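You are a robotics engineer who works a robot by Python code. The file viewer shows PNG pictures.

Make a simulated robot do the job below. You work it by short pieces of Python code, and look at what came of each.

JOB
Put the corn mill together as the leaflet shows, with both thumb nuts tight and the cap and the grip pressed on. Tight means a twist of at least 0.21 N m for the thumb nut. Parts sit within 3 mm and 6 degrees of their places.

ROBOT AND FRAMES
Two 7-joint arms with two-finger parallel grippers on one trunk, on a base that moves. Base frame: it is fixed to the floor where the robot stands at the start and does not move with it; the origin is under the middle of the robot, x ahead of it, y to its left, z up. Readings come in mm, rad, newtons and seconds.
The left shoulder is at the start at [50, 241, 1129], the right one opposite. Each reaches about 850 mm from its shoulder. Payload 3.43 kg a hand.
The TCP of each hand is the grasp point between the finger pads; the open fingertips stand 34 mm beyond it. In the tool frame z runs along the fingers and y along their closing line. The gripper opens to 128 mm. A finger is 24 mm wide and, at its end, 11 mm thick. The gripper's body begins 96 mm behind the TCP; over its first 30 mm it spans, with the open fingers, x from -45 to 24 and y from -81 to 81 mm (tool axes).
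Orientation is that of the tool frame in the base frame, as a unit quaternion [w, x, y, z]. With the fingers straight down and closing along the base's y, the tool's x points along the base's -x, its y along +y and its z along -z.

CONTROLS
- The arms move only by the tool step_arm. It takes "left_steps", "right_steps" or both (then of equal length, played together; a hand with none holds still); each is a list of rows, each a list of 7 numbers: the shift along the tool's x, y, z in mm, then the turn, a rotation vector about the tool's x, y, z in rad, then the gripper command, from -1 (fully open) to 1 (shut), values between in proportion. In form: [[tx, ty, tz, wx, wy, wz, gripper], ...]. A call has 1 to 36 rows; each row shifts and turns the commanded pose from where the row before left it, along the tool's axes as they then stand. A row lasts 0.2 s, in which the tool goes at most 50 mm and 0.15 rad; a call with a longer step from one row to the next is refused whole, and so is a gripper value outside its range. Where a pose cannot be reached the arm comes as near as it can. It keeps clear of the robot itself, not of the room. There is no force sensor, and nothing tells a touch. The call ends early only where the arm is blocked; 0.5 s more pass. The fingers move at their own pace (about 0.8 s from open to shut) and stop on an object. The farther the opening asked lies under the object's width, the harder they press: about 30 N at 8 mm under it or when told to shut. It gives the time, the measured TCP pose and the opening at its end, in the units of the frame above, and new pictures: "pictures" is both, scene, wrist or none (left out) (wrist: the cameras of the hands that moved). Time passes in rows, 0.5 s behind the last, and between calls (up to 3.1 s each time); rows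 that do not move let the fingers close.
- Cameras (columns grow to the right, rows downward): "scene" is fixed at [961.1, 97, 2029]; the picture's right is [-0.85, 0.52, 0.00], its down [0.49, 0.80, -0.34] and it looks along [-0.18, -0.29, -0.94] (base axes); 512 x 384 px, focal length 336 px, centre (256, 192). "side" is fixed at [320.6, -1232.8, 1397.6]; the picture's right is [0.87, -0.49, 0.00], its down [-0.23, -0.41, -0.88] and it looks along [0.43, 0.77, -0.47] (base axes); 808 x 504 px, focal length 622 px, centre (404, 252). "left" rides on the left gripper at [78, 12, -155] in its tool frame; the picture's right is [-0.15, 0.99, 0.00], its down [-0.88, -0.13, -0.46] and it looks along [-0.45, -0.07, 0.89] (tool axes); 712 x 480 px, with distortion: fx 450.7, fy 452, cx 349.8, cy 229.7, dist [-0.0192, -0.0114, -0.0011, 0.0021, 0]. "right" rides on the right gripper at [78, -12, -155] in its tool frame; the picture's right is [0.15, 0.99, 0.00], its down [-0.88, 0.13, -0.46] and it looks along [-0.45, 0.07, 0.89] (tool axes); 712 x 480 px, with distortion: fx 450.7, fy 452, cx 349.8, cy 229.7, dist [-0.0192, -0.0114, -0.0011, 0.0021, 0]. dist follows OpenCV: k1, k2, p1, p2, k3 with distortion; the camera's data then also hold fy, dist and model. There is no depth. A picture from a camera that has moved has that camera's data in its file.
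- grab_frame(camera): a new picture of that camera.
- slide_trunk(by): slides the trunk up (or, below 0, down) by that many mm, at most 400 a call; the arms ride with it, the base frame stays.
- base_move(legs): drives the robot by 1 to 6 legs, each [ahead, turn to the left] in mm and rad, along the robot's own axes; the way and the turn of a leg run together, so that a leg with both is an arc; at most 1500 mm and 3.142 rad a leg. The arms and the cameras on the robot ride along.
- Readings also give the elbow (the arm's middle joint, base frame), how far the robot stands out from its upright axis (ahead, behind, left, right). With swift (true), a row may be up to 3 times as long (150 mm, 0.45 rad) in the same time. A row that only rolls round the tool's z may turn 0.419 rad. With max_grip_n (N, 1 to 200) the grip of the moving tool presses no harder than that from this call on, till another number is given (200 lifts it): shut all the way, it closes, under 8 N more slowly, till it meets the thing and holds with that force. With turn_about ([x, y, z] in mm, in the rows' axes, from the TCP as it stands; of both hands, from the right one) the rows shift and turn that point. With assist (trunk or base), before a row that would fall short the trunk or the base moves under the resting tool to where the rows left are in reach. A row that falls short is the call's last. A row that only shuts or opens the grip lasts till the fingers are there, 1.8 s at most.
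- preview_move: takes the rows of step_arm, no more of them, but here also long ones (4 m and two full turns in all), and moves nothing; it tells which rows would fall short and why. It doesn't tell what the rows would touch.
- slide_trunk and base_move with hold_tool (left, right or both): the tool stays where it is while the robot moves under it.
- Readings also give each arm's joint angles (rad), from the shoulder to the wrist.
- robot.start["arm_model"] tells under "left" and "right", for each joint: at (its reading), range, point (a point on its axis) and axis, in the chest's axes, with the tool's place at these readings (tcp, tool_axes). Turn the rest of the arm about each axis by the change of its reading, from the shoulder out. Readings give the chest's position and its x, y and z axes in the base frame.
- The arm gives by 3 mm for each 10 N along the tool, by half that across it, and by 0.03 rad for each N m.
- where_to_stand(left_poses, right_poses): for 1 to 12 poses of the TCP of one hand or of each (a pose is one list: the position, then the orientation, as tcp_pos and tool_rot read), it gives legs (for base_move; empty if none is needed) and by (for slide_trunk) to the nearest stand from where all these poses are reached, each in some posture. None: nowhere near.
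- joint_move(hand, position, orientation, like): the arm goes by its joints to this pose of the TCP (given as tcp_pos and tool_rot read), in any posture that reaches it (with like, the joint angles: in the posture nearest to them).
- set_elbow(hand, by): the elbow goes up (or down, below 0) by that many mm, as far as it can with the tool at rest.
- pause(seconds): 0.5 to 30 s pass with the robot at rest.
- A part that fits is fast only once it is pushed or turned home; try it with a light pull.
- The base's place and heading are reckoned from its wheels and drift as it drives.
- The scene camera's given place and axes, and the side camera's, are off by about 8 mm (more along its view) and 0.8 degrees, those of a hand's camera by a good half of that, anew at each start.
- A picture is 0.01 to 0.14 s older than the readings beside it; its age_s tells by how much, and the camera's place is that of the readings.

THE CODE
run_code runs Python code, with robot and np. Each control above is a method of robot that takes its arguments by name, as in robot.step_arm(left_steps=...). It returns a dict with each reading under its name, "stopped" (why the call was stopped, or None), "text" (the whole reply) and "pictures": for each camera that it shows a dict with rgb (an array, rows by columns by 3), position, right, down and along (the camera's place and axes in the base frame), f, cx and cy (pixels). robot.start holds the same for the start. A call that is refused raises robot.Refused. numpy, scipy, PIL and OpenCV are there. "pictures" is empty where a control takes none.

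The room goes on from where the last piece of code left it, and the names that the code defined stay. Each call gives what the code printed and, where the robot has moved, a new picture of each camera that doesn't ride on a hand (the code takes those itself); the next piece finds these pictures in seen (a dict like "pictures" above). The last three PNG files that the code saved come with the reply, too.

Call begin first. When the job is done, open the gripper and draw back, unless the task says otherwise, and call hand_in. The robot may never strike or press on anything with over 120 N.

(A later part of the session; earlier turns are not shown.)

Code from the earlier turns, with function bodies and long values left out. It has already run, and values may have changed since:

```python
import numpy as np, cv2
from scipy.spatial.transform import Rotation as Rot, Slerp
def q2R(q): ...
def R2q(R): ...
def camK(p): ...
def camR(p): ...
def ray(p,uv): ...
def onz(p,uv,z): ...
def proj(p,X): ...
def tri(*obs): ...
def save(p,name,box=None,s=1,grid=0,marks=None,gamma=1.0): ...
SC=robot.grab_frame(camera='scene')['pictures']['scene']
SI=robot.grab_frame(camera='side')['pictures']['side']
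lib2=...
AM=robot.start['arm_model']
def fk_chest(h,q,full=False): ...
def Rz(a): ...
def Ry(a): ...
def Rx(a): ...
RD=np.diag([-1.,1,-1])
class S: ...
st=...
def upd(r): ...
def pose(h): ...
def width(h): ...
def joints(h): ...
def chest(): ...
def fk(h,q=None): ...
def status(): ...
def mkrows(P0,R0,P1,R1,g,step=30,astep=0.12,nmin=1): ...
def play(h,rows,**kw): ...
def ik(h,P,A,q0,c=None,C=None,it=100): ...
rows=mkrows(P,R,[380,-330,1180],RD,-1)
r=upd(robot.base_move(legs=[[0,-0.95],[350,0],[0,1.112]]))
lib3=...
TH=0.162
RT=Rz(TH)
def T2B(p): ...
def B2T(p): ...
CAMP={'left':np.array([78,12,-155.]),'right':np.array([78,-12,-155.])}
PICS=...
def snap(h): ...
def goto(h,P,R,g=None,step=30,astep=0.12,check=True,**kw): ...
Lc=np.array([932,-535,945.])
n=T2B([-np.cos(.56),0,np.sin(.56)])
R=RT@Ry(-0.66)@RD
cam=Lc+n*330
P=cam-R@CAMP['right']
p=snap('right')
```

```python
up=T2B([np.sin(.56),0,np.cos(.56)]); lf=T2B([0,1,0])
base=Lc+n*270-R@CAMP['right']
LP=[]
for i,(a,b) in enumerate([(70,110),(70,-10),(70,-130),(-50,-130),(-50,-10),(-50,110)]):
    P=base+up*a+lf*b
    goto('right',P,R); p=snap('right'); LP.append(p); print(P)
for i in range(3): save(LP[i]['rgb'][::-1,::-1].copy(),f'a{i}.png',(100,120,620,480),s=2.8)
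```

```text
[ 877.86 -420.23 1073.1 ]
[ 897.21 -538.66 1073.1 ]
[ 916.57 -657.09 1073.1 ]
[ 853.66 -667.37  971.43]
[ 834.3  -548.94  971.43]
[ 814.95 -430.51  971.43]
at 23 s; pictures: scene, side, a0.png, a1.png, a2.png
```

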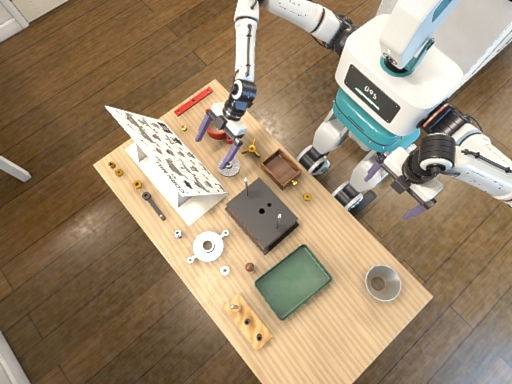

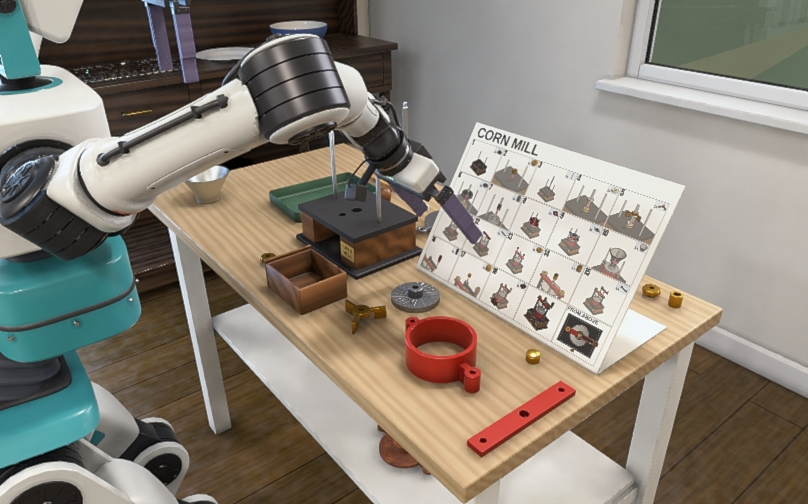

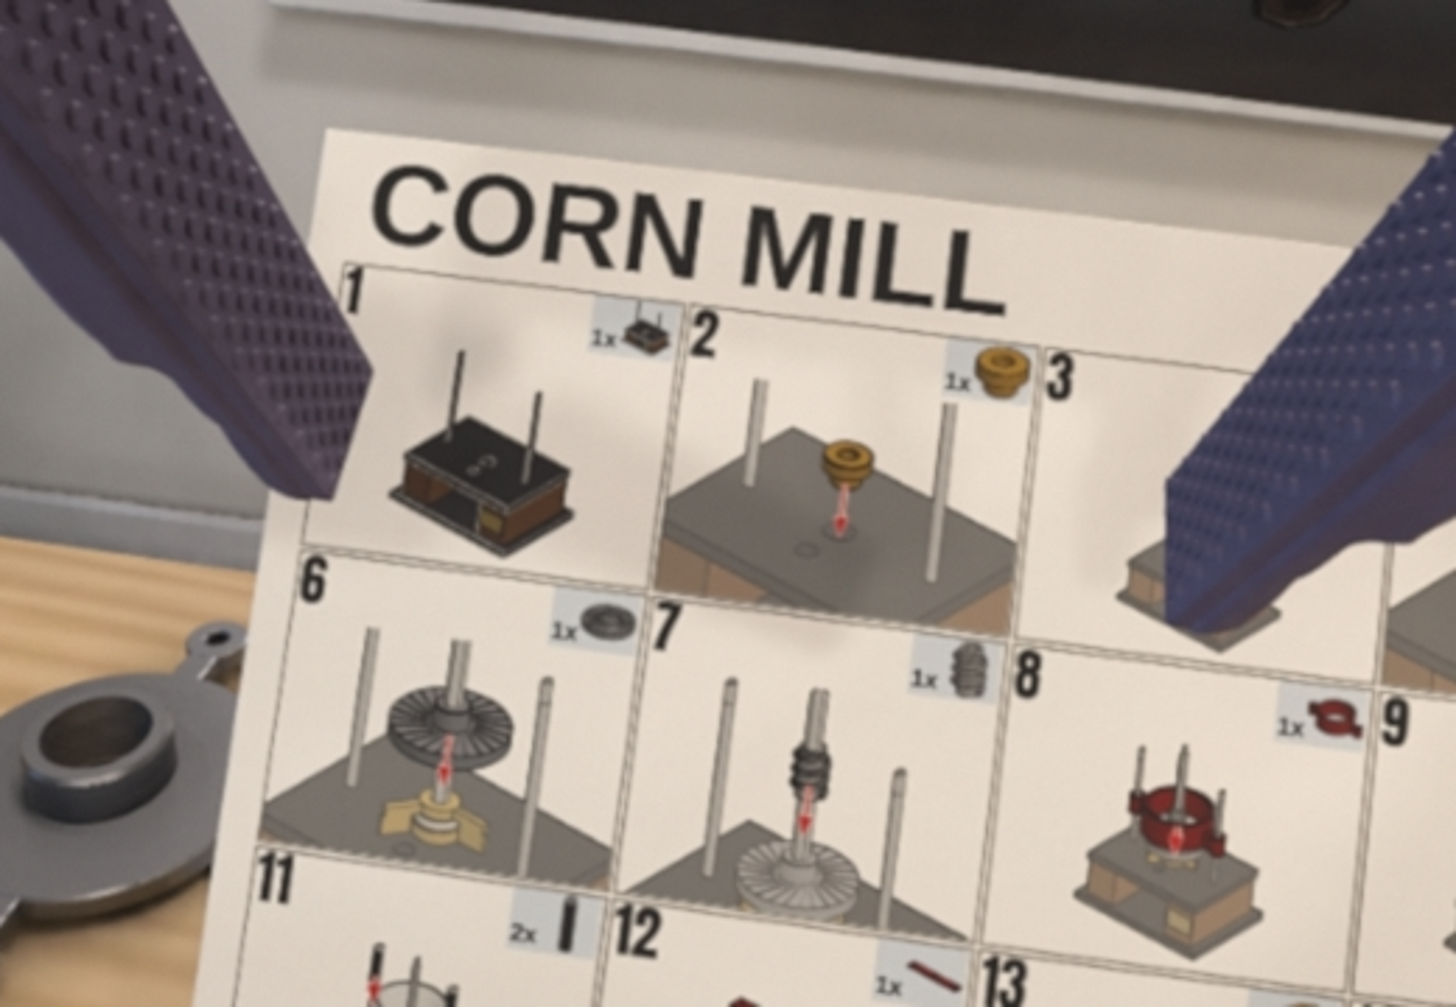

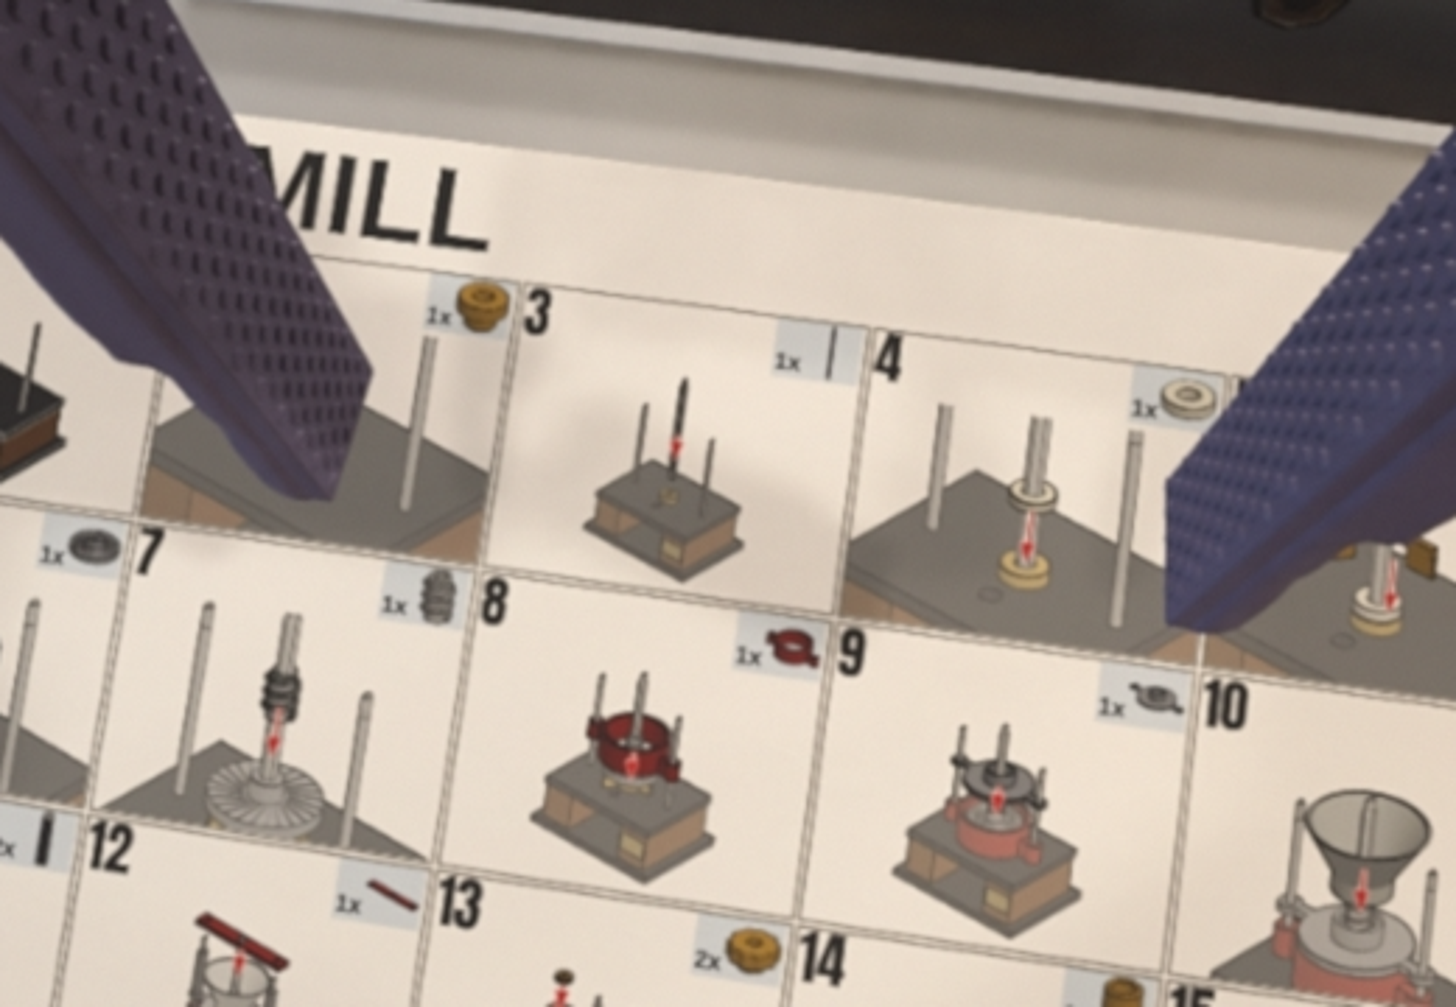

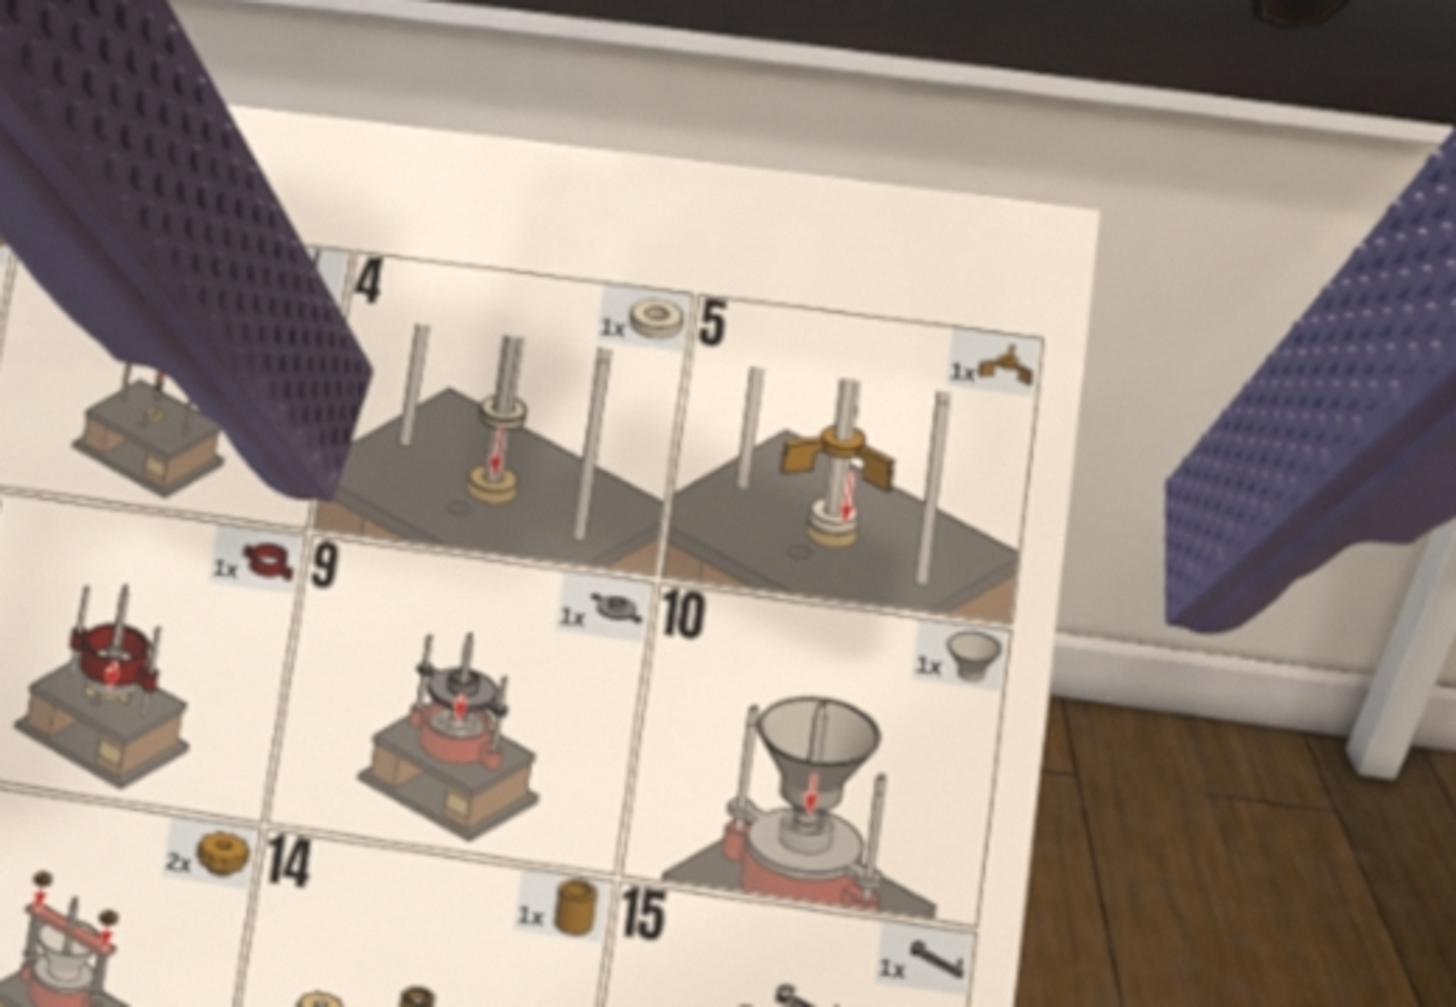

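```python
for i in range(3): save(LP[5-i]['rgb'][::-1,::-1].copy(),f'a{i}.png',(100,120,620,480),s=2.8)
```

```text
at 23 s; pictures: a0.png, a1.png, a2.png
```

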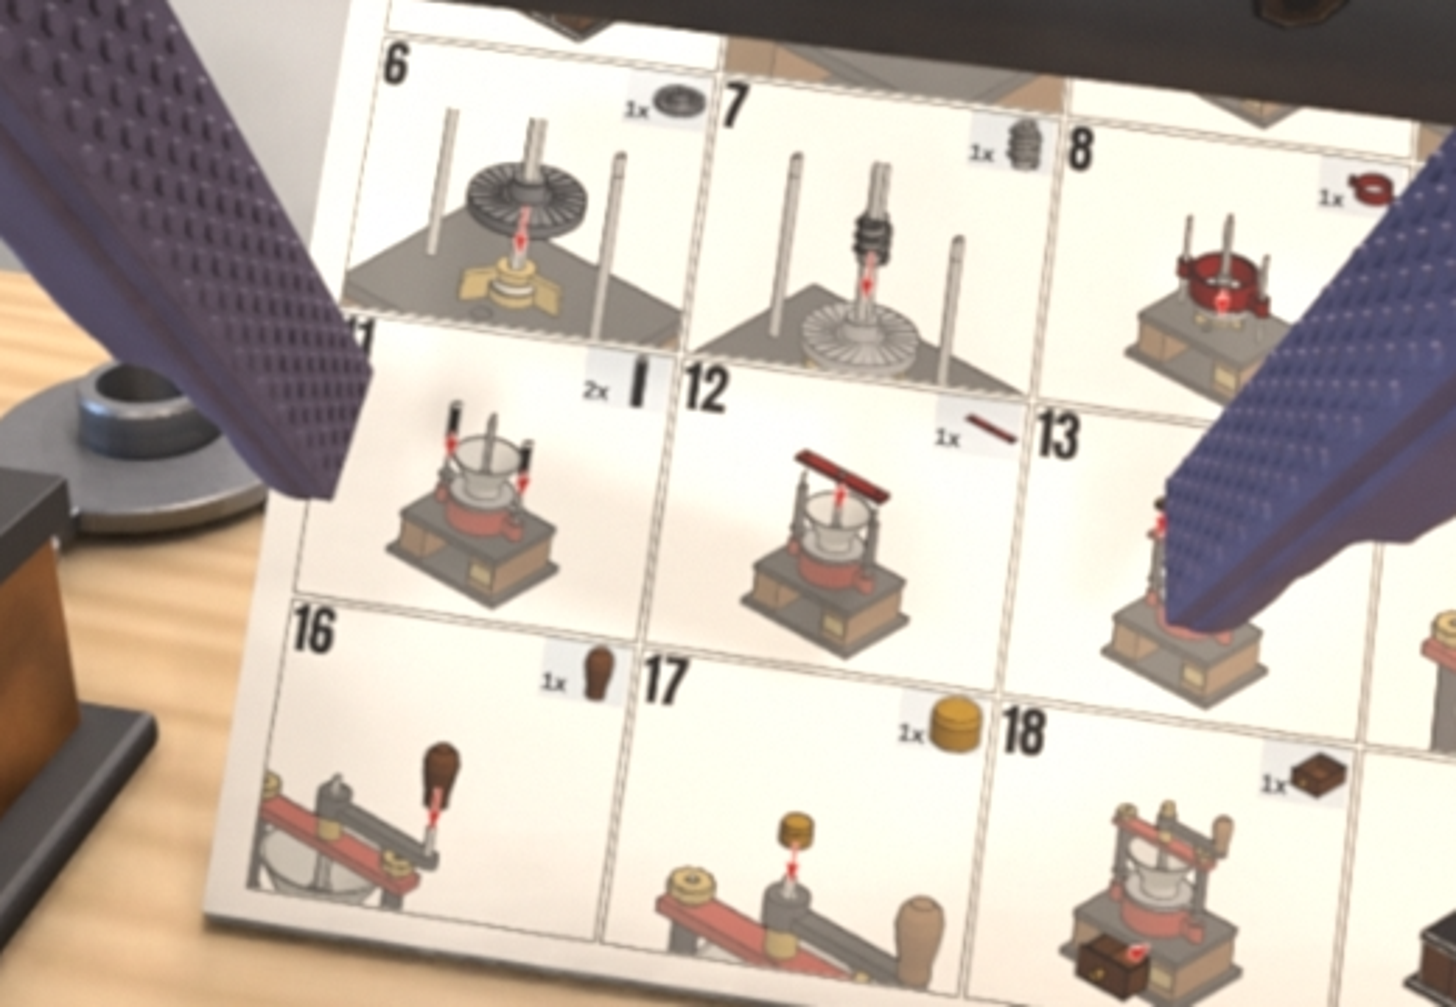

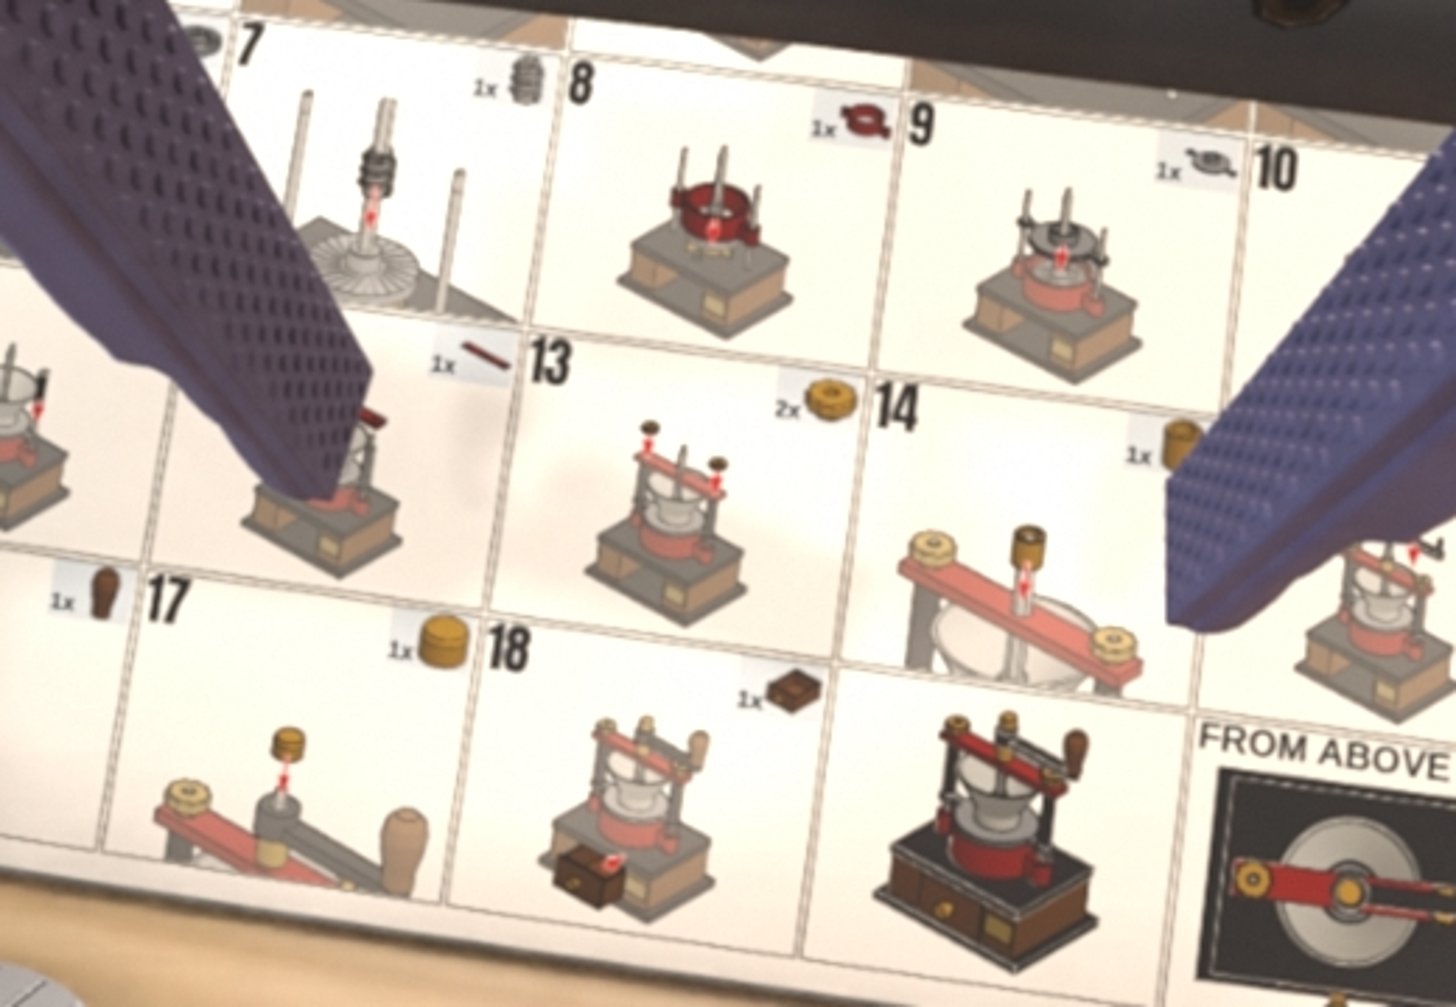

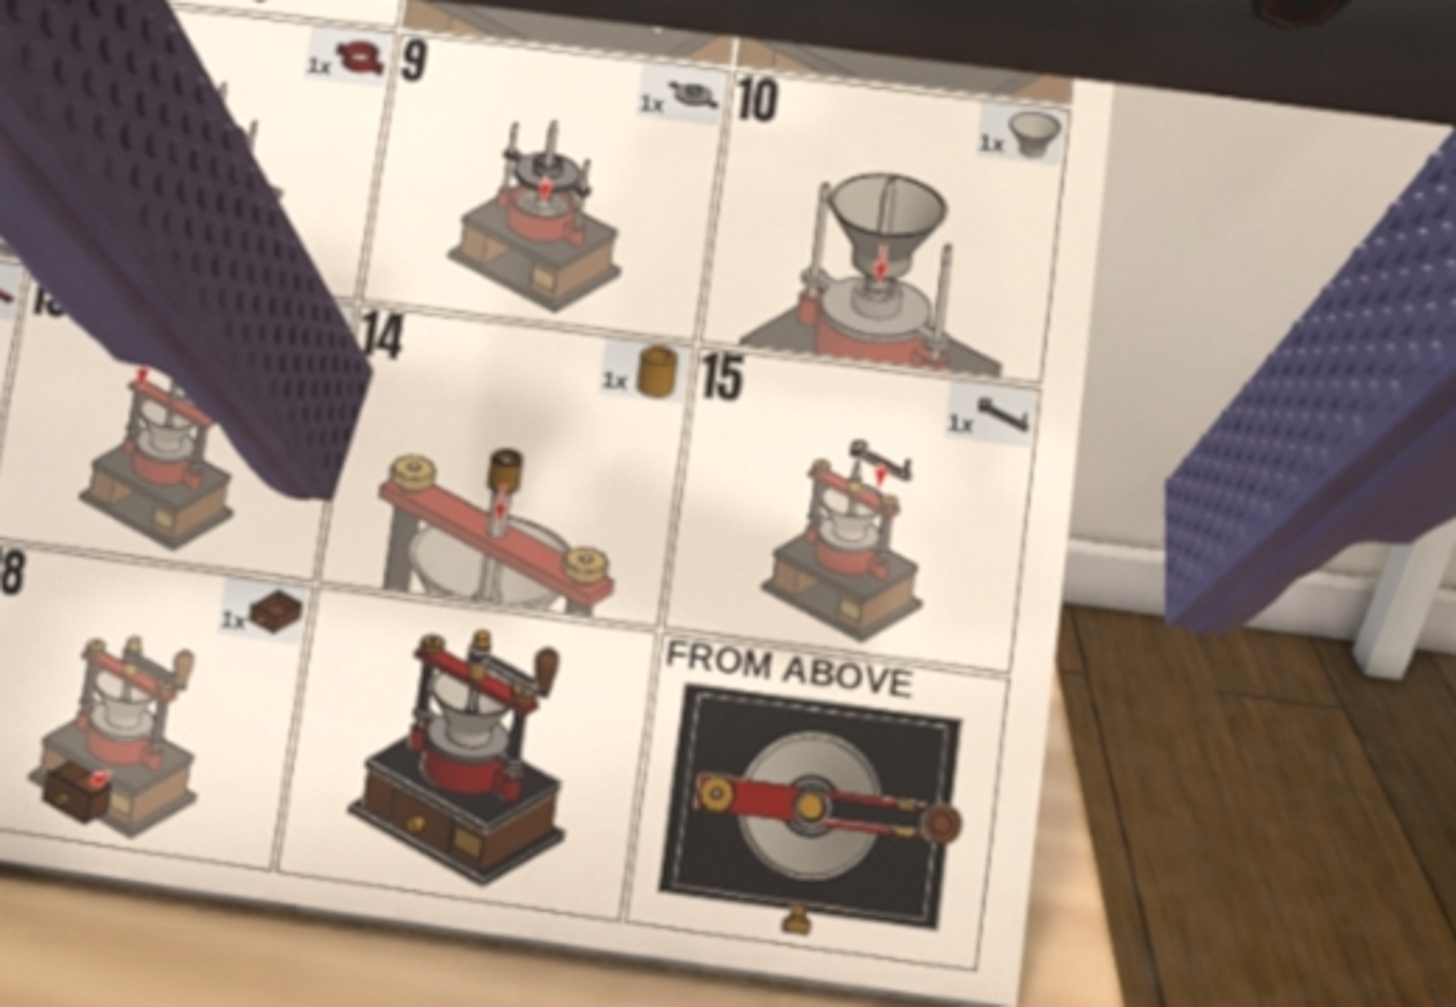

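```python
goto('right',Lc+n*350-R@CAMP['right'],R)
R00=R.copy()
CAL={'right':list(LP)+[PICS[0]]}
for rz,pit,yaw,d in [(0.6,0,0,350),(0.6,0.25,0.3,350),(0,0.3,0.35,340),(-0.6,0.2,0.3,350),(-0.9,0,0,350),(-0.6,-0.2,-0.2,380),(0,-0.25,-0.3,380),(0.7,-0.2,-0.2,380),(1.2,0,0,370)]:
    # rotate about the look direction
    Q=Rz(yaw)@RT@Ry(-pit)@RT.T
    Rn=Rot.from_rotvec(-Q@n*rz).as_matrix()@Q@R00
    cam=Lc+np.array([0,0,20])+Q@n*d
    P=cam-Rn@CAMP['right']
    tips=[P+Rn@np.array([0,s*75,34]) for s in(-1,1)]
    clr=min((t-Lc)@n for t in tips)
    print(P,round(clr), [t.round() for t in tips])
    if clr<50: continue
    try: goto('right',P,Rn)
    except RuntimeError: continue
    CAL['right'].append(snap('right'))
for p in PICS:
    r=p['r'];h=p['h'];P=np.array(r[h+'_tcp_pos']);Rr=q2R(r[h+'_tool_rot'])
    c=np.array(r['chest position']);C=np.array(r['chest axes']).T
    Pf,Af=fk_chest(h,r[h+'_joint angles'])
    print(Rr.T@(p['position']-P), (Rr.T@camR(p))[:,2].round(4)*1000, c+C@Pf-P, Rot.from_matrix((C@Af)@Rr.T).as_rotvec()*1000)
```

```text
[ 795.89 -558.64 1079.07] 156 [array([ 804., -613., 1018.]), array([ 829., -484., 1090.])]
[ 787.54 -608.48 1041.35] 125 [array([ 825., -651.,  982.]), array([ 793., -529., 1063.])]
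[ 789.37 -601.39 1027.41] 118 [array([ 850., -653., 1008.]), array([ 777., -522., 1008.])]
[ 776.8  -588.61 1036.67] 145 [array([ 844., -631., 1056.]), array([ 763., -534.,  977.])]
[ 781.32 -536.2  1061.92] 156 [array([ 844., -582., 1089.]), array([ 767., -501.,  989.])]
[ 789.1  -508.36 1115.09] 176 [array([ 832., -579., 1117.]), array([ 779., -453., 1055.])]
[ 806.18 -505.41 1129.17] 153 [array([ 809., -582., 1098.]), array([ 830., -433., 1098.])]
[ 797.31 -533.58 1124.73] 159 [array([ 779., -583., 1061.]), array([ 850., -471., 1131.])]
[ 778.71 -574.52 1085.59] 176 [array([ 769., -593., 1006.]), array([ 834., -527., 1124.])]
[  77.09  -11.86 -156.73] [-452.    65.9  889.5] [-0.34  1.28  1.53] [ 2.06 -2.02  2.07]
[  77.43  -11.41 -155.08] [-450.1   65.8  890.6] [ 0.05  0.42 -0.36] [-1.72  1.24 -2.15]
[  77.76  -11.25 -154.56] [-450.4   65.2  890.6] [-0.26  0.37 -1.19] [-1.5   0.9  -1.09]
[  77.16  -13.07 -156.64] [-450.2   66.4  890.5] [-0.36  0.02  0.48] [ 1.62 -0.21 -0.36]
[  77.67  -11.66 -156.05] [-451.1   67.9  889.9] [-0.74  0.96 -0.24] [-0.76  0.42  0.03]
[  76.68  -10.64 -154.83] [-451.6   66.6  889.8] [ 0.05 -0.24  1.2 ] [-1.13 -1.61 -1.02]
[  75.4   -10.46 -154.7 ] [-453.7   68.4  888.5] [ 1.77  0.15 -0.29] [-0.14 -2.2  -0.79]
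[  75.75  -12.55 -155.56] [-452.6   69.9  889. ] [ 0.41 -0.81 -0.68] [ 2.05 -1.25  1.68]
[  76.06   -9.82 -156.58] [-451.4   67.7  889.8] [-0.97  0.25  1.05] [-0.1  -1.01  1.38]
[  77.25  -14.29 -156.04] [-452.1   64.5  889.6] [ 0.1  -0.44 -0.85] [ 0.2   1.05 -0.44]
[  75.54  -12.36 -155.28] [-447.6   65.8  891.8] [0.29 0.23 0.35] [-1.86  1.05 -1.52]
[  76.    -11.55 -155.24] [-452.4   64.6  889.5] [0.96 1.17 0.76] [-1.33 -2.71 -0.65]
[  77.61  -12.94 -155.91] [-449.4   65.3  890.9] [ 0.59 -1.68  0.22] [-1.05 -1.27 -2.69]
[  77.04  -11.71 -155.78] [-451.1   66.9  890. ] [-0.21 -0.77 -0.81] [ 1.54  0.29 -1.3 ]
[  77.28  -11.04 -153.61] [-450.8   66.6  890.1] [ 0.52  0.51 -1.44] [2.62 1.3  0.76]
[  77.78  -11.34 -154.32] [-452.2   65.1  889.4] [ 0.37  0.61 -0.7 ] [-2.59 -0.04 -1.87]
at 38 s; pictures: scene, side
```

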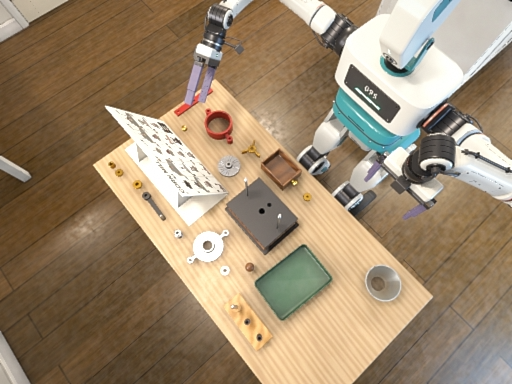

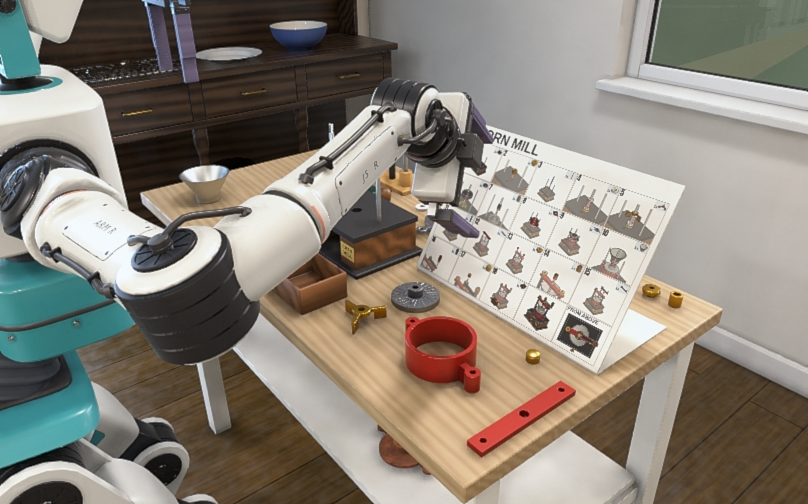

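```python
goto('right',[640,-560,1150],RT@RD); status()
lib4=r'''
from scipy.optimize import least_squares
from scipy.sparse import lil_matrix
def orth(M): return Rot.from_matrix(M).as_matrix()
if 'NOM' not in globals():
    def _nom(s):
        al=np.array([-0.4511,-s*0.0664,0.8900]); al/=np.linalg.norm(al)
        ri=np.cross(al,[0,0,1.]); ri/=np.linalg.norm(ri)
        if ri[1]<0: ri=-ri
        return np.array([ri,np.cross(al,ri),al]).T
    NOM={'left':(np.array([77.6,11.6,-155.3]),_nom(1)),'right':(np.array([77.6,-11.6,-155.3]),_nom(-1))}
    MOUNT={h:(NOM[h][0].copy(),NOM[h][1].copy()) for h in NOM}
def fused(h,r=None,p=None):
    r=st.r if r is None else r
    P=np.array(r[h+'_tcp_pos'],float);Rr=q2R(r[h+'_tool_rot'])
    c=np.array(r['chest position']);C=orth(np.array(r['chest axes']).T)
    Pf,Af=fk_chest(h,r[h+'_joint angles']); Pf=c+C@Pf; Af=C@Af
    Ps=[P,Pf];Rs=[Rr,Af];wp=[1,.7];wr=[1,.6]
    if p is not None:
        Rc=orth(camR(p))@NOM[h][1].T; Rs.append(Rc); wr.append(1.)
        Ps.append(np.array(p['position'])-Rr@NOM[h][0]); wp.append(.5)
    return np.average(Ps,0,wp), Rot.from_matrix(np.array(Rs)).mean(wr).as_matrix()
def setcam(p,P=None,R=None):
    h=p['h']
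    if 'raw' not in p: p['raw']={k:np.array(p[k]) for k in('position','right','down','along')}
    if P is None: P,R=fused(h,p['r'],p['raw'])
    p['P']=P;p['R']=R; Rc=R@MOUNT[h][1]
    p['position']=P+R@MOUNT[h][0]; p['right'],p['down'],p['along']=Rc.T
    return p
def snap(h):
    r=upd(robot.grab_frame(camera=h)); p=dict(r['pictures'][h]); p['h']=h
    p['r']={k:v for k,v in st.r.items() if k not in('text','arm_model')}
    PICS.append(p); p['id']=len(PICS)-1
    return setcam(p)
def toolcam(p):
    q=dict(p); h=p['h']; q['position']=MOUNT[h][0]; q['right'],q['down'],q['along']=MOUNT[h][1].T; return q
def openmask(h):
    m=np.full((480,712),255,np.uint8)
    if h=='right': polys=[[(0,225),(105,160),(170,128),(202,132),(202,195),(100,305),(0,310)],[(492,175),(520,178),(585,230),(712,355),(712,390),(550,375),(473,232)],[(0,293),(712,372),(712,480),(0,480)]]
    else: polys=[[(0,380),(112,248),(180,192),(207,192),(220,245),(125,420),(0,430)],[(495,147),(528,143),(600,182),(712,278),(712,360),(615,370),(495,200)],[(0,420),(712,342),(712,480),(0,480)]]
    for q in polys: cv2.fillPoly(m,[np.array(q)],0)
    return cv2.erode(m,np.ones((9,9),np.uint8))
def feats(p,mask=None,up=2):
    if 'kp' in p: return
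    g=cv2.cvtColor(p['rgb'],cv2.COLOR_RGB2GRAY); m=openmask(p['h']) if mask is None else mask
    kp,de=cv2.SIFT_create(2500,contrastThreshold=0.02,enable_precise_upscale=True).detectAndCompute(g,m)
    p['kp']=np.array([k.pt for k in kp]); p['de']=de
def normpts(p,uv):
    K,d=camK(p); return cv2.undistortPoints(np.array(uv,float).reshape(-1,1,2),K,d).reshape(-1,2)
def tracks(ps,thr=8,ratio=.75):
    par={}
    def find(a):
        while par.setdefault(a,a)!=a: a=par[a]
        return a
    bf=cv2.BFMatcher()
    for i,a in enumerate(ps):
        for j in range(i+1,len(ps)):
            b=ps[j]
            if len(a['kp'])<2 or len(b['kp'])<2: continue
            ms=[m for m,n in bf.knnMatch(a['de'],b['de'],k=2) if m.distance<ratio*n.distance]
            if not ms: continue
            na=normpts(a,a['kp'][[m.queryIdx for m in ms]]); nb=normpts(b,b['kp'][[m.trainIdx for m in ms]])
            va=np.c_[na,np.ones(len(na))]@camR(a).T; vb=np.c_[nb,np.ones(len(nb))]@camR(b).T
            t=b['position']-a['position']; nn=np.cross(t,va); nn/=np.linalg.norm(nn,axis=1)[:,None]+1e-9
            e=np.abs((nn*vb).sum(1))/np.linalg.norm(vb,axis=1)*450
            for m,ee in zip(ms,e):
                if ee<thr: par[find((i,m.queryIdx))]=find((j,m.trainIdx))
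    G={}
    for k in list(par): G.setdefault(find(k),[]).append(k)
    return [g for g in G.values() if len({i for i,_ in g})==len(g)]
'''
open('lib4.py','w').write(lib4); exec(lib4)
print(NOM['right'][1].T, np.mean([q2R(p['r']['right_tool_rot']).T@camR(p) for p in PICS],0).T.round(4)*100)
for p in PICS: setcam(p); feats(p)
ps=CAL['right']; TR=tracks(ps,14)
print(len(TR),np.bincount([len(t) for t in TR]))
```

```text
left [508.5, 29.8, 1179.2] [0.001, -0.077, 0.997, 0.0] w 127.7 q [2.48, 0.89, -1.785, 1.744, 2.232, -1.955, 0.925] el [302.6, 208.1, 1290.3]
right [639.8, -559.8, 1149.9] [0.001, -0.082, 0.997, -0.002] w 128.1 q [-0.567, 2.164, 1.058, 1.637, 2.112, -1.894, 0.592] el [422.0, -739.5, 1280.5]
base [195.1, -280.0, 0.146] chest [192.2, -281.7, 1128.0] trunk [-300.0, 101.0] out [448.0, 280.0, 537.0, 559.0] t 40.9
[[ 0.15  0.99 -0.  ]
 [-0.88  0.13 -0.46]
 [-0.45  0.07  0.89]] [[ 14.67  98.92   0.06]
 [-88.03  13.08 -45.6 ]
 [-45.12   6.64  89.  ]]
2562 [  0   0 997 488 296 235 136  93  87  67  60  36  34  16  14   3]
at 41 s; pictures: scene, side
```

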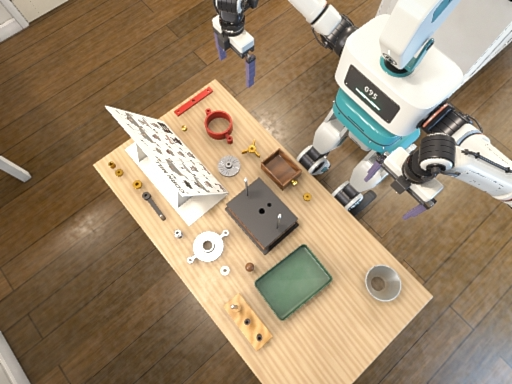

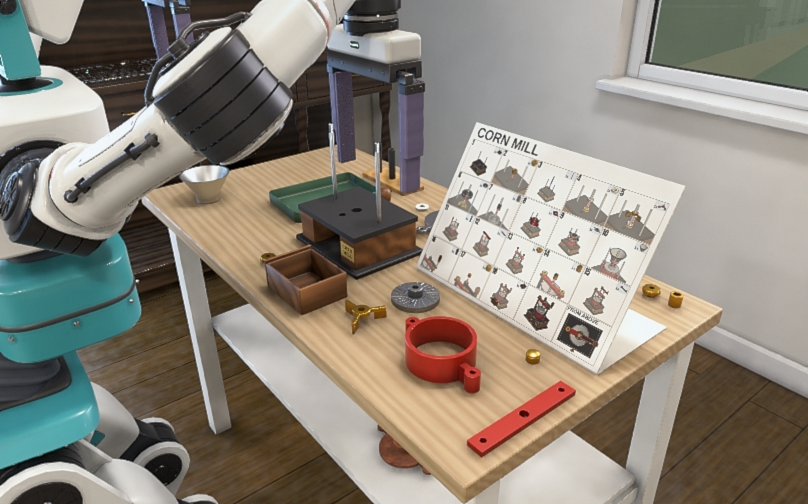

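```python
lib5=r'''
import scipy.sparse as sp, scipy.sparse.linalg as spl
def skew(v):
    v=np.asarray(v); Z=np.zeros(v.shape[:-1]+(3,3)); Z[...,0,1]=-v[...,2];Z[...,0,2]=v[...,1];Z[...,1,0]=v[...,2];Z[...,1,2]=-v[...,0];Z[...,2,0]=-v[...,1];Z[...,2,1]=v[...,0]; return Z
def BA(ps,TR,free=(),minlen=3,sp_=0.45,sr=0.0012,spx=0.35,its=14,apply=False,pre=12,verbose=True):
    for p in ps:
        setcam(p); p['n']=normpts(p,p['kp'])
    X=[];oi=[];oj=[];ou=[]
    for t in TR:
        if len(t)<minlen: continue
        A=np.zeros((3,3));b=np.zeros(3);vs=[]
        for i,k in t:
            v=camR(ps[i])@np.r_[ps[i]['n'][k],1];v/=np.linalg.norm(v);M=np.eye(3)-np.outer(v,v);A+=M;b+=M@ps[i]['position'];vs.append(v)
        if np.linalg.eigvalsh(A)[0]<0.004: continue
        x=np.linalg.solve(A,b); ok=True
        for i,k in t:
            c=camR(ps[i]).T@(x-ps[i]['position'])
            if c[2]<100 or c[2]>3000 or np.linalg.norm(c[:2]/c[2]-ps[i]['n'][k])*450>pre: ok=False
        if not ok: continue
        for i,k in t: oi.append(i);oj.append(len(X));ou.append(ps[i]['n'][k])
        X.append(x)
    X=np.array(X);oi=np.array(oi);oj=np.array(oj);ou=np.array(ou);N=len(ps);M=len(X);K=len(oi)
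    P0=np.array([p['P'] for p in ps]);R0=np.array([p['R'] for p in ps]);P=P0.copy();R=R0.copy()
    hs=['left','right'];hi=np.array([hs.index(p['h']) for p in ps])
    mt=np.array([MOUNT[h][0] for h in hs]);mR=np.array([MOUNT[h][1] for h in hs]);mt0=mt.copy();mR0=mR.copy()
    nc=6*N+12
    for it in range(its):
        xt=np.einsum('kji,kj->ki',R[oi],X[oj]-P[oi]); mRk=mR[hi[oi]]
        c=np.einsum('kji,kj->ki',mRk,xt-mt[hi[oi]])
        r=(c[:,:2]/c[:,2:]-ou)*450
        D=np.zeros((K,2,3));D[:,0,0]=D[:,1,1]=450/c[:,2];D[:,:,2]=-450*c[:,:2]/c[:,2:]**2
        e=np.linalg.norm(r,axis=1); sc=max(0.5,6*0.6**it); w=1/np.sqrt(1+(e/sc)**2)/spx
        Dt=D@mRk.transpose(0,2,1); JX=Dt@R[oi].transpose(0,2,1)
        Jall=np.concatenate([-JX,Dt@skew(xt),-Dt,D@skew(c),JX],2)*w[:,None,None]
        cols=np.concatenate([6*oi[:,None]+np.arange(6),6*N+6*hi[oi][:,None]+np.arange(6),nc+3*oj[:,None]+np.arange(3)],1)
        J=sp.csr_matrix((Jall.ravel(),(np.repeat(np.arange(2*K),15),np.repeat(cols,2,0).ravel())),shape=(2*K,nc+3*M))
        pr=np.r_[np.c_[P-P0,Rot.from_matrix(R0.transpose(0,2,1)@R).as_rotvec()].ravel(),np.c_[mt-mt0,Rot.from_matrix(mR0.transpose(0,2,1)@mR).as_rotvec()].ravel(),np.zeros(3*M)]
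        pw=np.r_[np.tile([1/sp_]*3+[1/sr]*3,N),np.concatenate([[1/5.]*3+[1/.01]*3 if h in free else [1e3]*3+[1e6]*3 for h in hs]),np.full(3*M,1e-3)]**2
        H=(J.T@J+sp.diags(pw)).tocsr(); g=J.T@(r*w[:,None]).ravel()+pw*pr*np.r_[np.ones(nc),np.zeros(3*M)]
        Hcc=H[:nc,:nc].toarray();Hcx=H[:nc,nc:];Hxx=H[nc:,nc:].tobsr((3,3)); Hi=sp.bsr_matrix((np.linalg.inv(Hxx.data),Hxx.indices,Hxx.indptr),shape=Hxx.shape).tocsr()
        Sx=Hcc-(Hcx@Hi@Hcx.T).toarray(); dc=-np.linalg.solve(Sx,g[:nc]-Hcx@(Hi@g[nc:])); dx=-Hi@(g[nc:]+Hcx.T@dc)
        d=dc[:6*N].reshape(N,6);P+=d[:,:3];R=R@Rot.from_rotvec(d[:,3:]).as_matrix()
        d=dc[6*N:].reshape(2,6);mt+=d[:,:3];mR=mR@Rot.from_rotvec(d[:,3:]).as_matrix();X+=dx.reshape(M,3)
    sd=np.sqrt(np.diag(np.linalg.inv(Sx)))
    dev=np.c_[P-P0,1000*Rot.from_matrix(R@R0.transpose(0,2,1)).as_rotvec()]
    if verbose:
        print('pts',M,'obs',K,'median px',np.median(e).round(2),'pose dev rms',np.sqrt((dev**2).mean(0)))
        for a,h in enumerate(hs):
            if h in free: print(h,'mount',mt[a],'drot(mrad)',1000*Rot.from_matrix(NOM[h][1].T@mR[a]).as_rotvec(),'sd',sd[6*N+6*a:6*N+6*a+6]*[1,1,1,1e3,1e3,1e3])
    if apply:
        for a,h in enumerate(hs):
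            if h in free: MOUNT[h]=(mt[a].copy(),mR[a].copy())
        for i,p in enumerate(ps): setcam(p,P[i],R[i])
    return dict(X=X,dev=dev,oi=oi,oj=oj,e=e,ou=ou,r=r)
'''
open('lib5.py','w').write(lib5); exec(lib5)
B=BA(CAL['right'],TR,free=('right',),apply=True); print(B['dev'])
X=B['X']; XT=X@RT
m=(XT[:,0]>700)&(XT[:,0]<950)&(XT[:,2]>840)&(XT[:,2]<1080)&(XT[:,1]<-480)&(XT[:,1]>-900)
Y=XT[m]
for i in range(5):
    c=Y.mean(0);u,s,vt=np.linalg.svd(Y-c,full_matrices=False);d=(Y-c)@vt[2];Y=Y[np.abs(d)<2.5*d.std()]
print(c,vt[2],d.std(),len(Y),Y.min(0),Y.max(0))
```

```text
pts 1401 obs 7655 median px 0.16 pose dev rms [0.26 0.43 0.24 0.84 0.43 0.75]
right mount [  71.21   -7.4  -151.96] drot(mrad) [ 3.2   1.04 -7.36] sd [0.33 0.28 0.7  0.63 0.67 1.12]
[[ 0.26  0.07  0.01  0.27 -0.29 -0.91]
 [ 0.51 -0.03 -0.13  1.4   0.35 -0.71]
 [-0.31  0.13 -0.43  0.09  0.84 -0.15]
 [ 0.3   0.9  -0.27 -0.47 -0.09 -0.08]
 [ 0.15 -0.25 -0.18 -0.76  0.01 -0.74]
 [ 0.15 -0.07 -0.22 -1.44 -0.45 -0.6 ]
 [-0.    0.73  0.18  0.15  0.47  0.85]
 [-0.05 -0.98 -0.24  0.11  0.35 -0.08]
 [-0.64 -0.28  0.47 -0.54 -0.5   0.47]
 [-0.12 -0.12  0.1   0.08 -0.46  1.51]
 [-0.13 -0.19  0.29  1.35  0.28  0.63]
 [ 0.07  0.06  0.32  0.23  0.06 -0.84]
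 [-0.12 -0.22 -0.12 -1.92  0.03  1.35]
 [-0.12 -0.38  0.02 -0.09 -0.16 -0.63]
 [ 0.22  0.34  0.25  0.63 -0.95  0.36]
 [-0.18  0.29 -0.03  0.31  0.02 -0.15]]
[ 856.88 -670.93  941.9 ] [ 0.87  0.02 -0.5 ] 0.3180722876717775 1031 [ 798.77 -854.06  840.29] [ 921.71 -480.83 1057.01]
at 41 s; pictures: none, as the robot has not moved
```

```python
lib6=r'''
# W frame: table aligned. X_B = st.WR @ X_W + st.Wt
if not hasattr(st,'WR'): st.WR=RT.copy(); st.Wt=np.zeros(3)
def toW(P,R=None):
    p=st.WR.T@(np.array(P,float)-st.Wt); return p if R is None else (p,st.WR.T@R)
def toB(P,R=None):
    p=st.WR@np.array(P,float)+st.Wt; return p if R is None else (p,st.WR@R)
def wpose(h): return toW(*fused(h))
def setcam(p,P=None,R=None):
    h=p['h']
    if 'raw' not in p: p['raw']={k:np.array(p[k]) for k in('position','right','down','along')}
    if 'W' not in p: p['W']=(st.WR.copy(),st.Wt.copy())
    if P is None:
        P,R=fused(h,p['r'],p['raw']); P=p['W'][0].T@(P-p['W'][1]); R=p['W'][0].T@R
    p['P']=P;p['R']=R; Rc=R@MOUNT[h][1]
    p['position']=P+R@MOUNT[h][0]; p['right'],p['down'],p['along']=Rc.T
    return p
def boxpts(x,y,z,d=10):
    ax=[np.linspace(a,b,max(2,int(np.ceil((b-a)/d))+1)) for a,b in(x,y,z)]
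    G=np.stack(np.meshgrid(*ax,indexing='ij'),-1); m=np.zeros(G.shape[:3],bool); m[[0,-1]]=1;m[:,[0,-1]]=1;m[:,:,[0,-1]]=1
    return G[m]
def handpts(h,w):
    s=1 if h=='left' else -1; L={}
    L['finger']=np.vstack([boxpts((-12,12),sorted((k*w/2,k*(w/2+11))),(0,34),6) for k in(-1,1)]+[boxpts((-13,13),sorted((k*w/2,k*(w/2+19))),(-96,0),8) for k in(-1,1)])
    L['body']=np.vstack([boxpts((-45,24),(-81,81),(-126,-96),8),boxpts((-48,35),(-70,70),(-181,-126),8),boxpts((-42,42),(-42,42),(-280,-181),12)])
    L['cam']=boxpts((30,105),(s*12-25,s*12+25),(-190,-140),8)
    return L
def sd_box(X,c,hf,R=None):
    q=X-np.array(c,float)
    if R is not None: q=q@R
    q=np.abs(q)-np.array(hf,float); return np.linalg.norm(np.maximum(q,0),axis=1)+np.minimum(q.max(1),0)
def sd_cyl(X,x,y,z0,z1,r):
    q=np.c_[np.hypot(X[:,0]-x,X[:,1]-y)-r,np.abs(X[:,2]-(z0+z1)/2)-(z1-z0)/2]; return np.linalg.norm(np.maximum(q,0),axis=1)+np.minimum(q.max(1),0)
if 'OBS' not in globals(): OBS={}
def sdf(o,X): return sd_box(X,*o[1:]) if o[0]=='box' else sd_cyl(X,*o[1:])
def clear(h,P,R,w=None,skip=()):
    L=handpts(h,width(h) if w is None else w); out=[]
    for k,pts in L.items():
        X=pts@R.T+P
        for n,o in OBS.items():
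            if n in skip: continue
            out.append((round(float(sdf(o,X).min()),1),k,n))
    return sorted(out)
def armpts(h):
    P,A,pts,axs=fk_chest(h,joints(h),True); c,C=chest(); pts=np.array([toW(c+C@p) for p in pts])
    return np.vstack([np.linspace(pts[1],pts[3],12),np.linspace(pts[3],pts[5],12)])
def armclear(h):
    X=armpts(h); return sorted((round(float(sdf(o,X).min())-60),n) for n,o in OBS.items())[:2]
def handgap(h,P,R,w=None):
    o='left' if h=='right' else 'right'; Po,Ro=wpose(o)
    from scipy.spatial import cKDTree
    A=np.vstack(list(handpts(h,width(h) if w is None else w).values()))@R.T+P; B=np.vstack(list(handpts(o,width(o)).values()))@Ro.T+Po
    return float(cKDTree(B).query(A)[0].min())
def pathclear(h,P0,R0,P1,R1,w=None,skip=()):
    rv=Rot.from_matrix(R0.T@R1).as_rotvec(); n=int(max(1,np.linalg.norm(P1-P0)/20,np.linalg.norm(rv)/.1))
    res=[]
    for s in np.linspace(0,1,n+1)[1:]:
        Pp=P0+(P1-P0)*s;Rp=R0@Rot.from_rotvec(rv*s).as_matrix()
        res.append(clear(h,Pp,Rp,w,skip)[0]+(round(s,2),))
        if np.linalg.norm(Pp-wpose('left' if h=='right' else 'right')[0])<600: res.append((round(handgap(h,Pp,Rp,w)-10,1),'hand','other hand',round(s,2)))
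    return min(res)
def go(h,P,R=None,g=None,step=30,astep=0.12,margin=8,skip=(),quiet=False,**kw):
    P=np.array(P,float); P0,R0=wpose(h)
    if R is None: R=st.cmd[h][1] if h in st.cmd else R0
    if margin is not None:
        c=pathclear(h,P0,R0,P,R,skip=skip)
        if c[0]<margin: raise RuntimeError(f'too close {c}')
    if g is not None: st.g[h]=g
    rows=mkrows(P0,R0,P,R,st.g[h],step,astep)
    if len(rows)<=36:
        t=robot.preview_move(**{h+'_steps':rows})['text']
        if 'every row is in reach' not in t: raise RuntimeError('PREVIEW: '+t)
    r=play(h,rows,**kw); P1,R1=wpose(h); st.cmd[h]=(P,R)
    a=np.linalg.norm(Rot.from_matrix(R1.T@R).as_rotvec())
    if not quiet and (np.linalg.norm(P1-P)>3 or a>.02): print('go err',P1-P,round(a,3))
    ac=armclear(h)
    if ac[0][0]<40: print('arm near',ac)
    if r['stopped']: raise RuntimeError('stopped')
    return r
if not hasattr(st,'cmd'): st.cmd={}
def ori(yaw=0,tilt=0,roll=0):
    "yaw deg: heading of tool -x (away from camera side); tilt deg forward"
    return Rz(np.radians(yaw))@Ry(-np.radians(tilt))@Rx(np.radians(roll))@RD
def lookpose(h,target,R,d,px=(350,170)):
    v=MOUNT[h][1]@np.array([(px[0]-349.8)/450.7,(px[1]-229.7)/452,1]); v/=np.linalg.norm(v)
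    return np.array(target,float)-R@(MOUNT[h][0]+v*d)
def basew():
    c,C=chest(); p,Rr=toW(c,C); return p[0],p[1],np.arctan2(Rr[1,0],Rr[0,0])
def upright(p):
    return p['rgb'][::-1,::-1].copy()
'''
open('lib6.py','w').write(lib6); exec(lib6)
for p in PICS: setcam(p)
OBS.update(table=('box',(778,-312,790),(312,602,20)), mill=('box',(740,-308,850),(85,110,40)), postL=('cyl',745,-236,880,1052,12), postR=('cyl',735,-392,880,1052,12),
  leaf=('box',(857,-672,945),(3,220,162),Ry(np.radians(30))), leafback=('box',(900,-672,850),(40,215,40)), rack=('box',(1002,-62,860),(30,100,55)), shaft=('cyl',1002,-123,810,1045,15), hopper=('cyl',570,141,810,880,55), drawer=('box',(545,-398,830),(55,65,25)), ring=('cyl',616,-707,810,865,60))
print(basew())
r=upd(robot.base_move(legs=[[0,0.012],[100,0]])); status(); print(basew())
```

```text
(np.float64(144.24740997292292), np.float64(-309.0119976895775), np.float64(-0.009510331753962311))
left [604.8, 50.2, 1180.1] [0.0, -0.082, 0.997, 0.001] w 127.7 q [2.48, 0.89, -1.785, 1.744, 2.232, -1.955, 0.925] el [393.7, 229.0, 1291.4]
right [742.5, -539.6, 1148.5] [-0.001, -0.086, 0.996, -0.004] w 128.1 q [-0.567, 2.164, 1.059, 1.639, 2.114, -1.892, 0.595] el [528.3, -723.3, 1284.4]
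base [289.5, -264.6, 0.163] chest [291.8, -265.7, 1128.0] trunk [-299.0, 102.0] out [448.0, 280.0, 537.0, 559.0] t 42.6
(np.float64(245.12399203558016), np.float64(-309.2862081123903), np.float64(0.0009129421740135179))
at 43 s; pictures: scene, side
```

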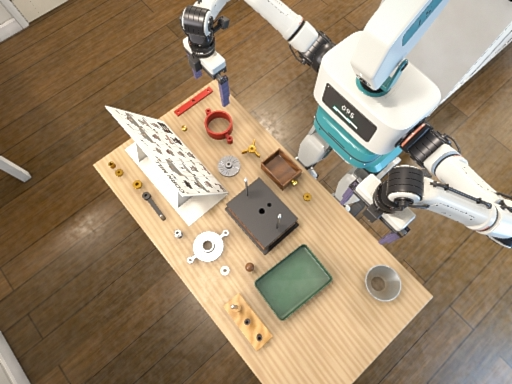

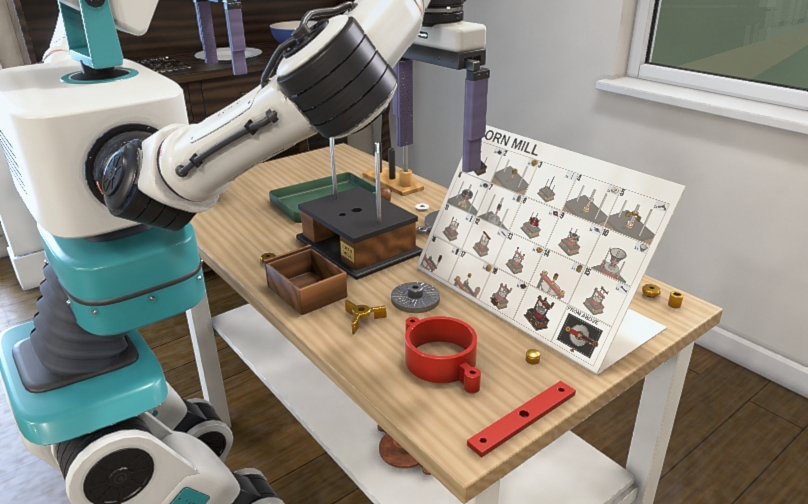

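```python
SV=[]
def view(h,target,R,d,px=(350,170),lst=None,**kw):
    P=lookpose(h,target,R,d,px)
    try: go(h,P,R,margin=kw.pop('margin',20),**kw)
    except RuntimeError as e: print('skip',target,P,str(e)[:300]); return None
    p=snap(h); (SV if lst is None else lst).append(p); print('pic',p['id'],P); return p
a=view('right',(640,-810,815),ori(0,0),380)
b=view('right',(640,-700,830),ori(0,10),300)
c=view('right',(630,-550,820),ori(0,0),300)
for i,p in enumerate((a,b,c)):
    if p: save(upright(p),f'a{i}.png',(0,100,712,480),s=2)
```

```text
pic 16 [ 586.25 -821.18 1021.42]
pic 17 [ 590.23 -707.27  954.22]
pic 18 [ 602.55 -557.27  950.98]
at 48 s; pictures: scene, side, a0.png, a1.png, a2.png
```

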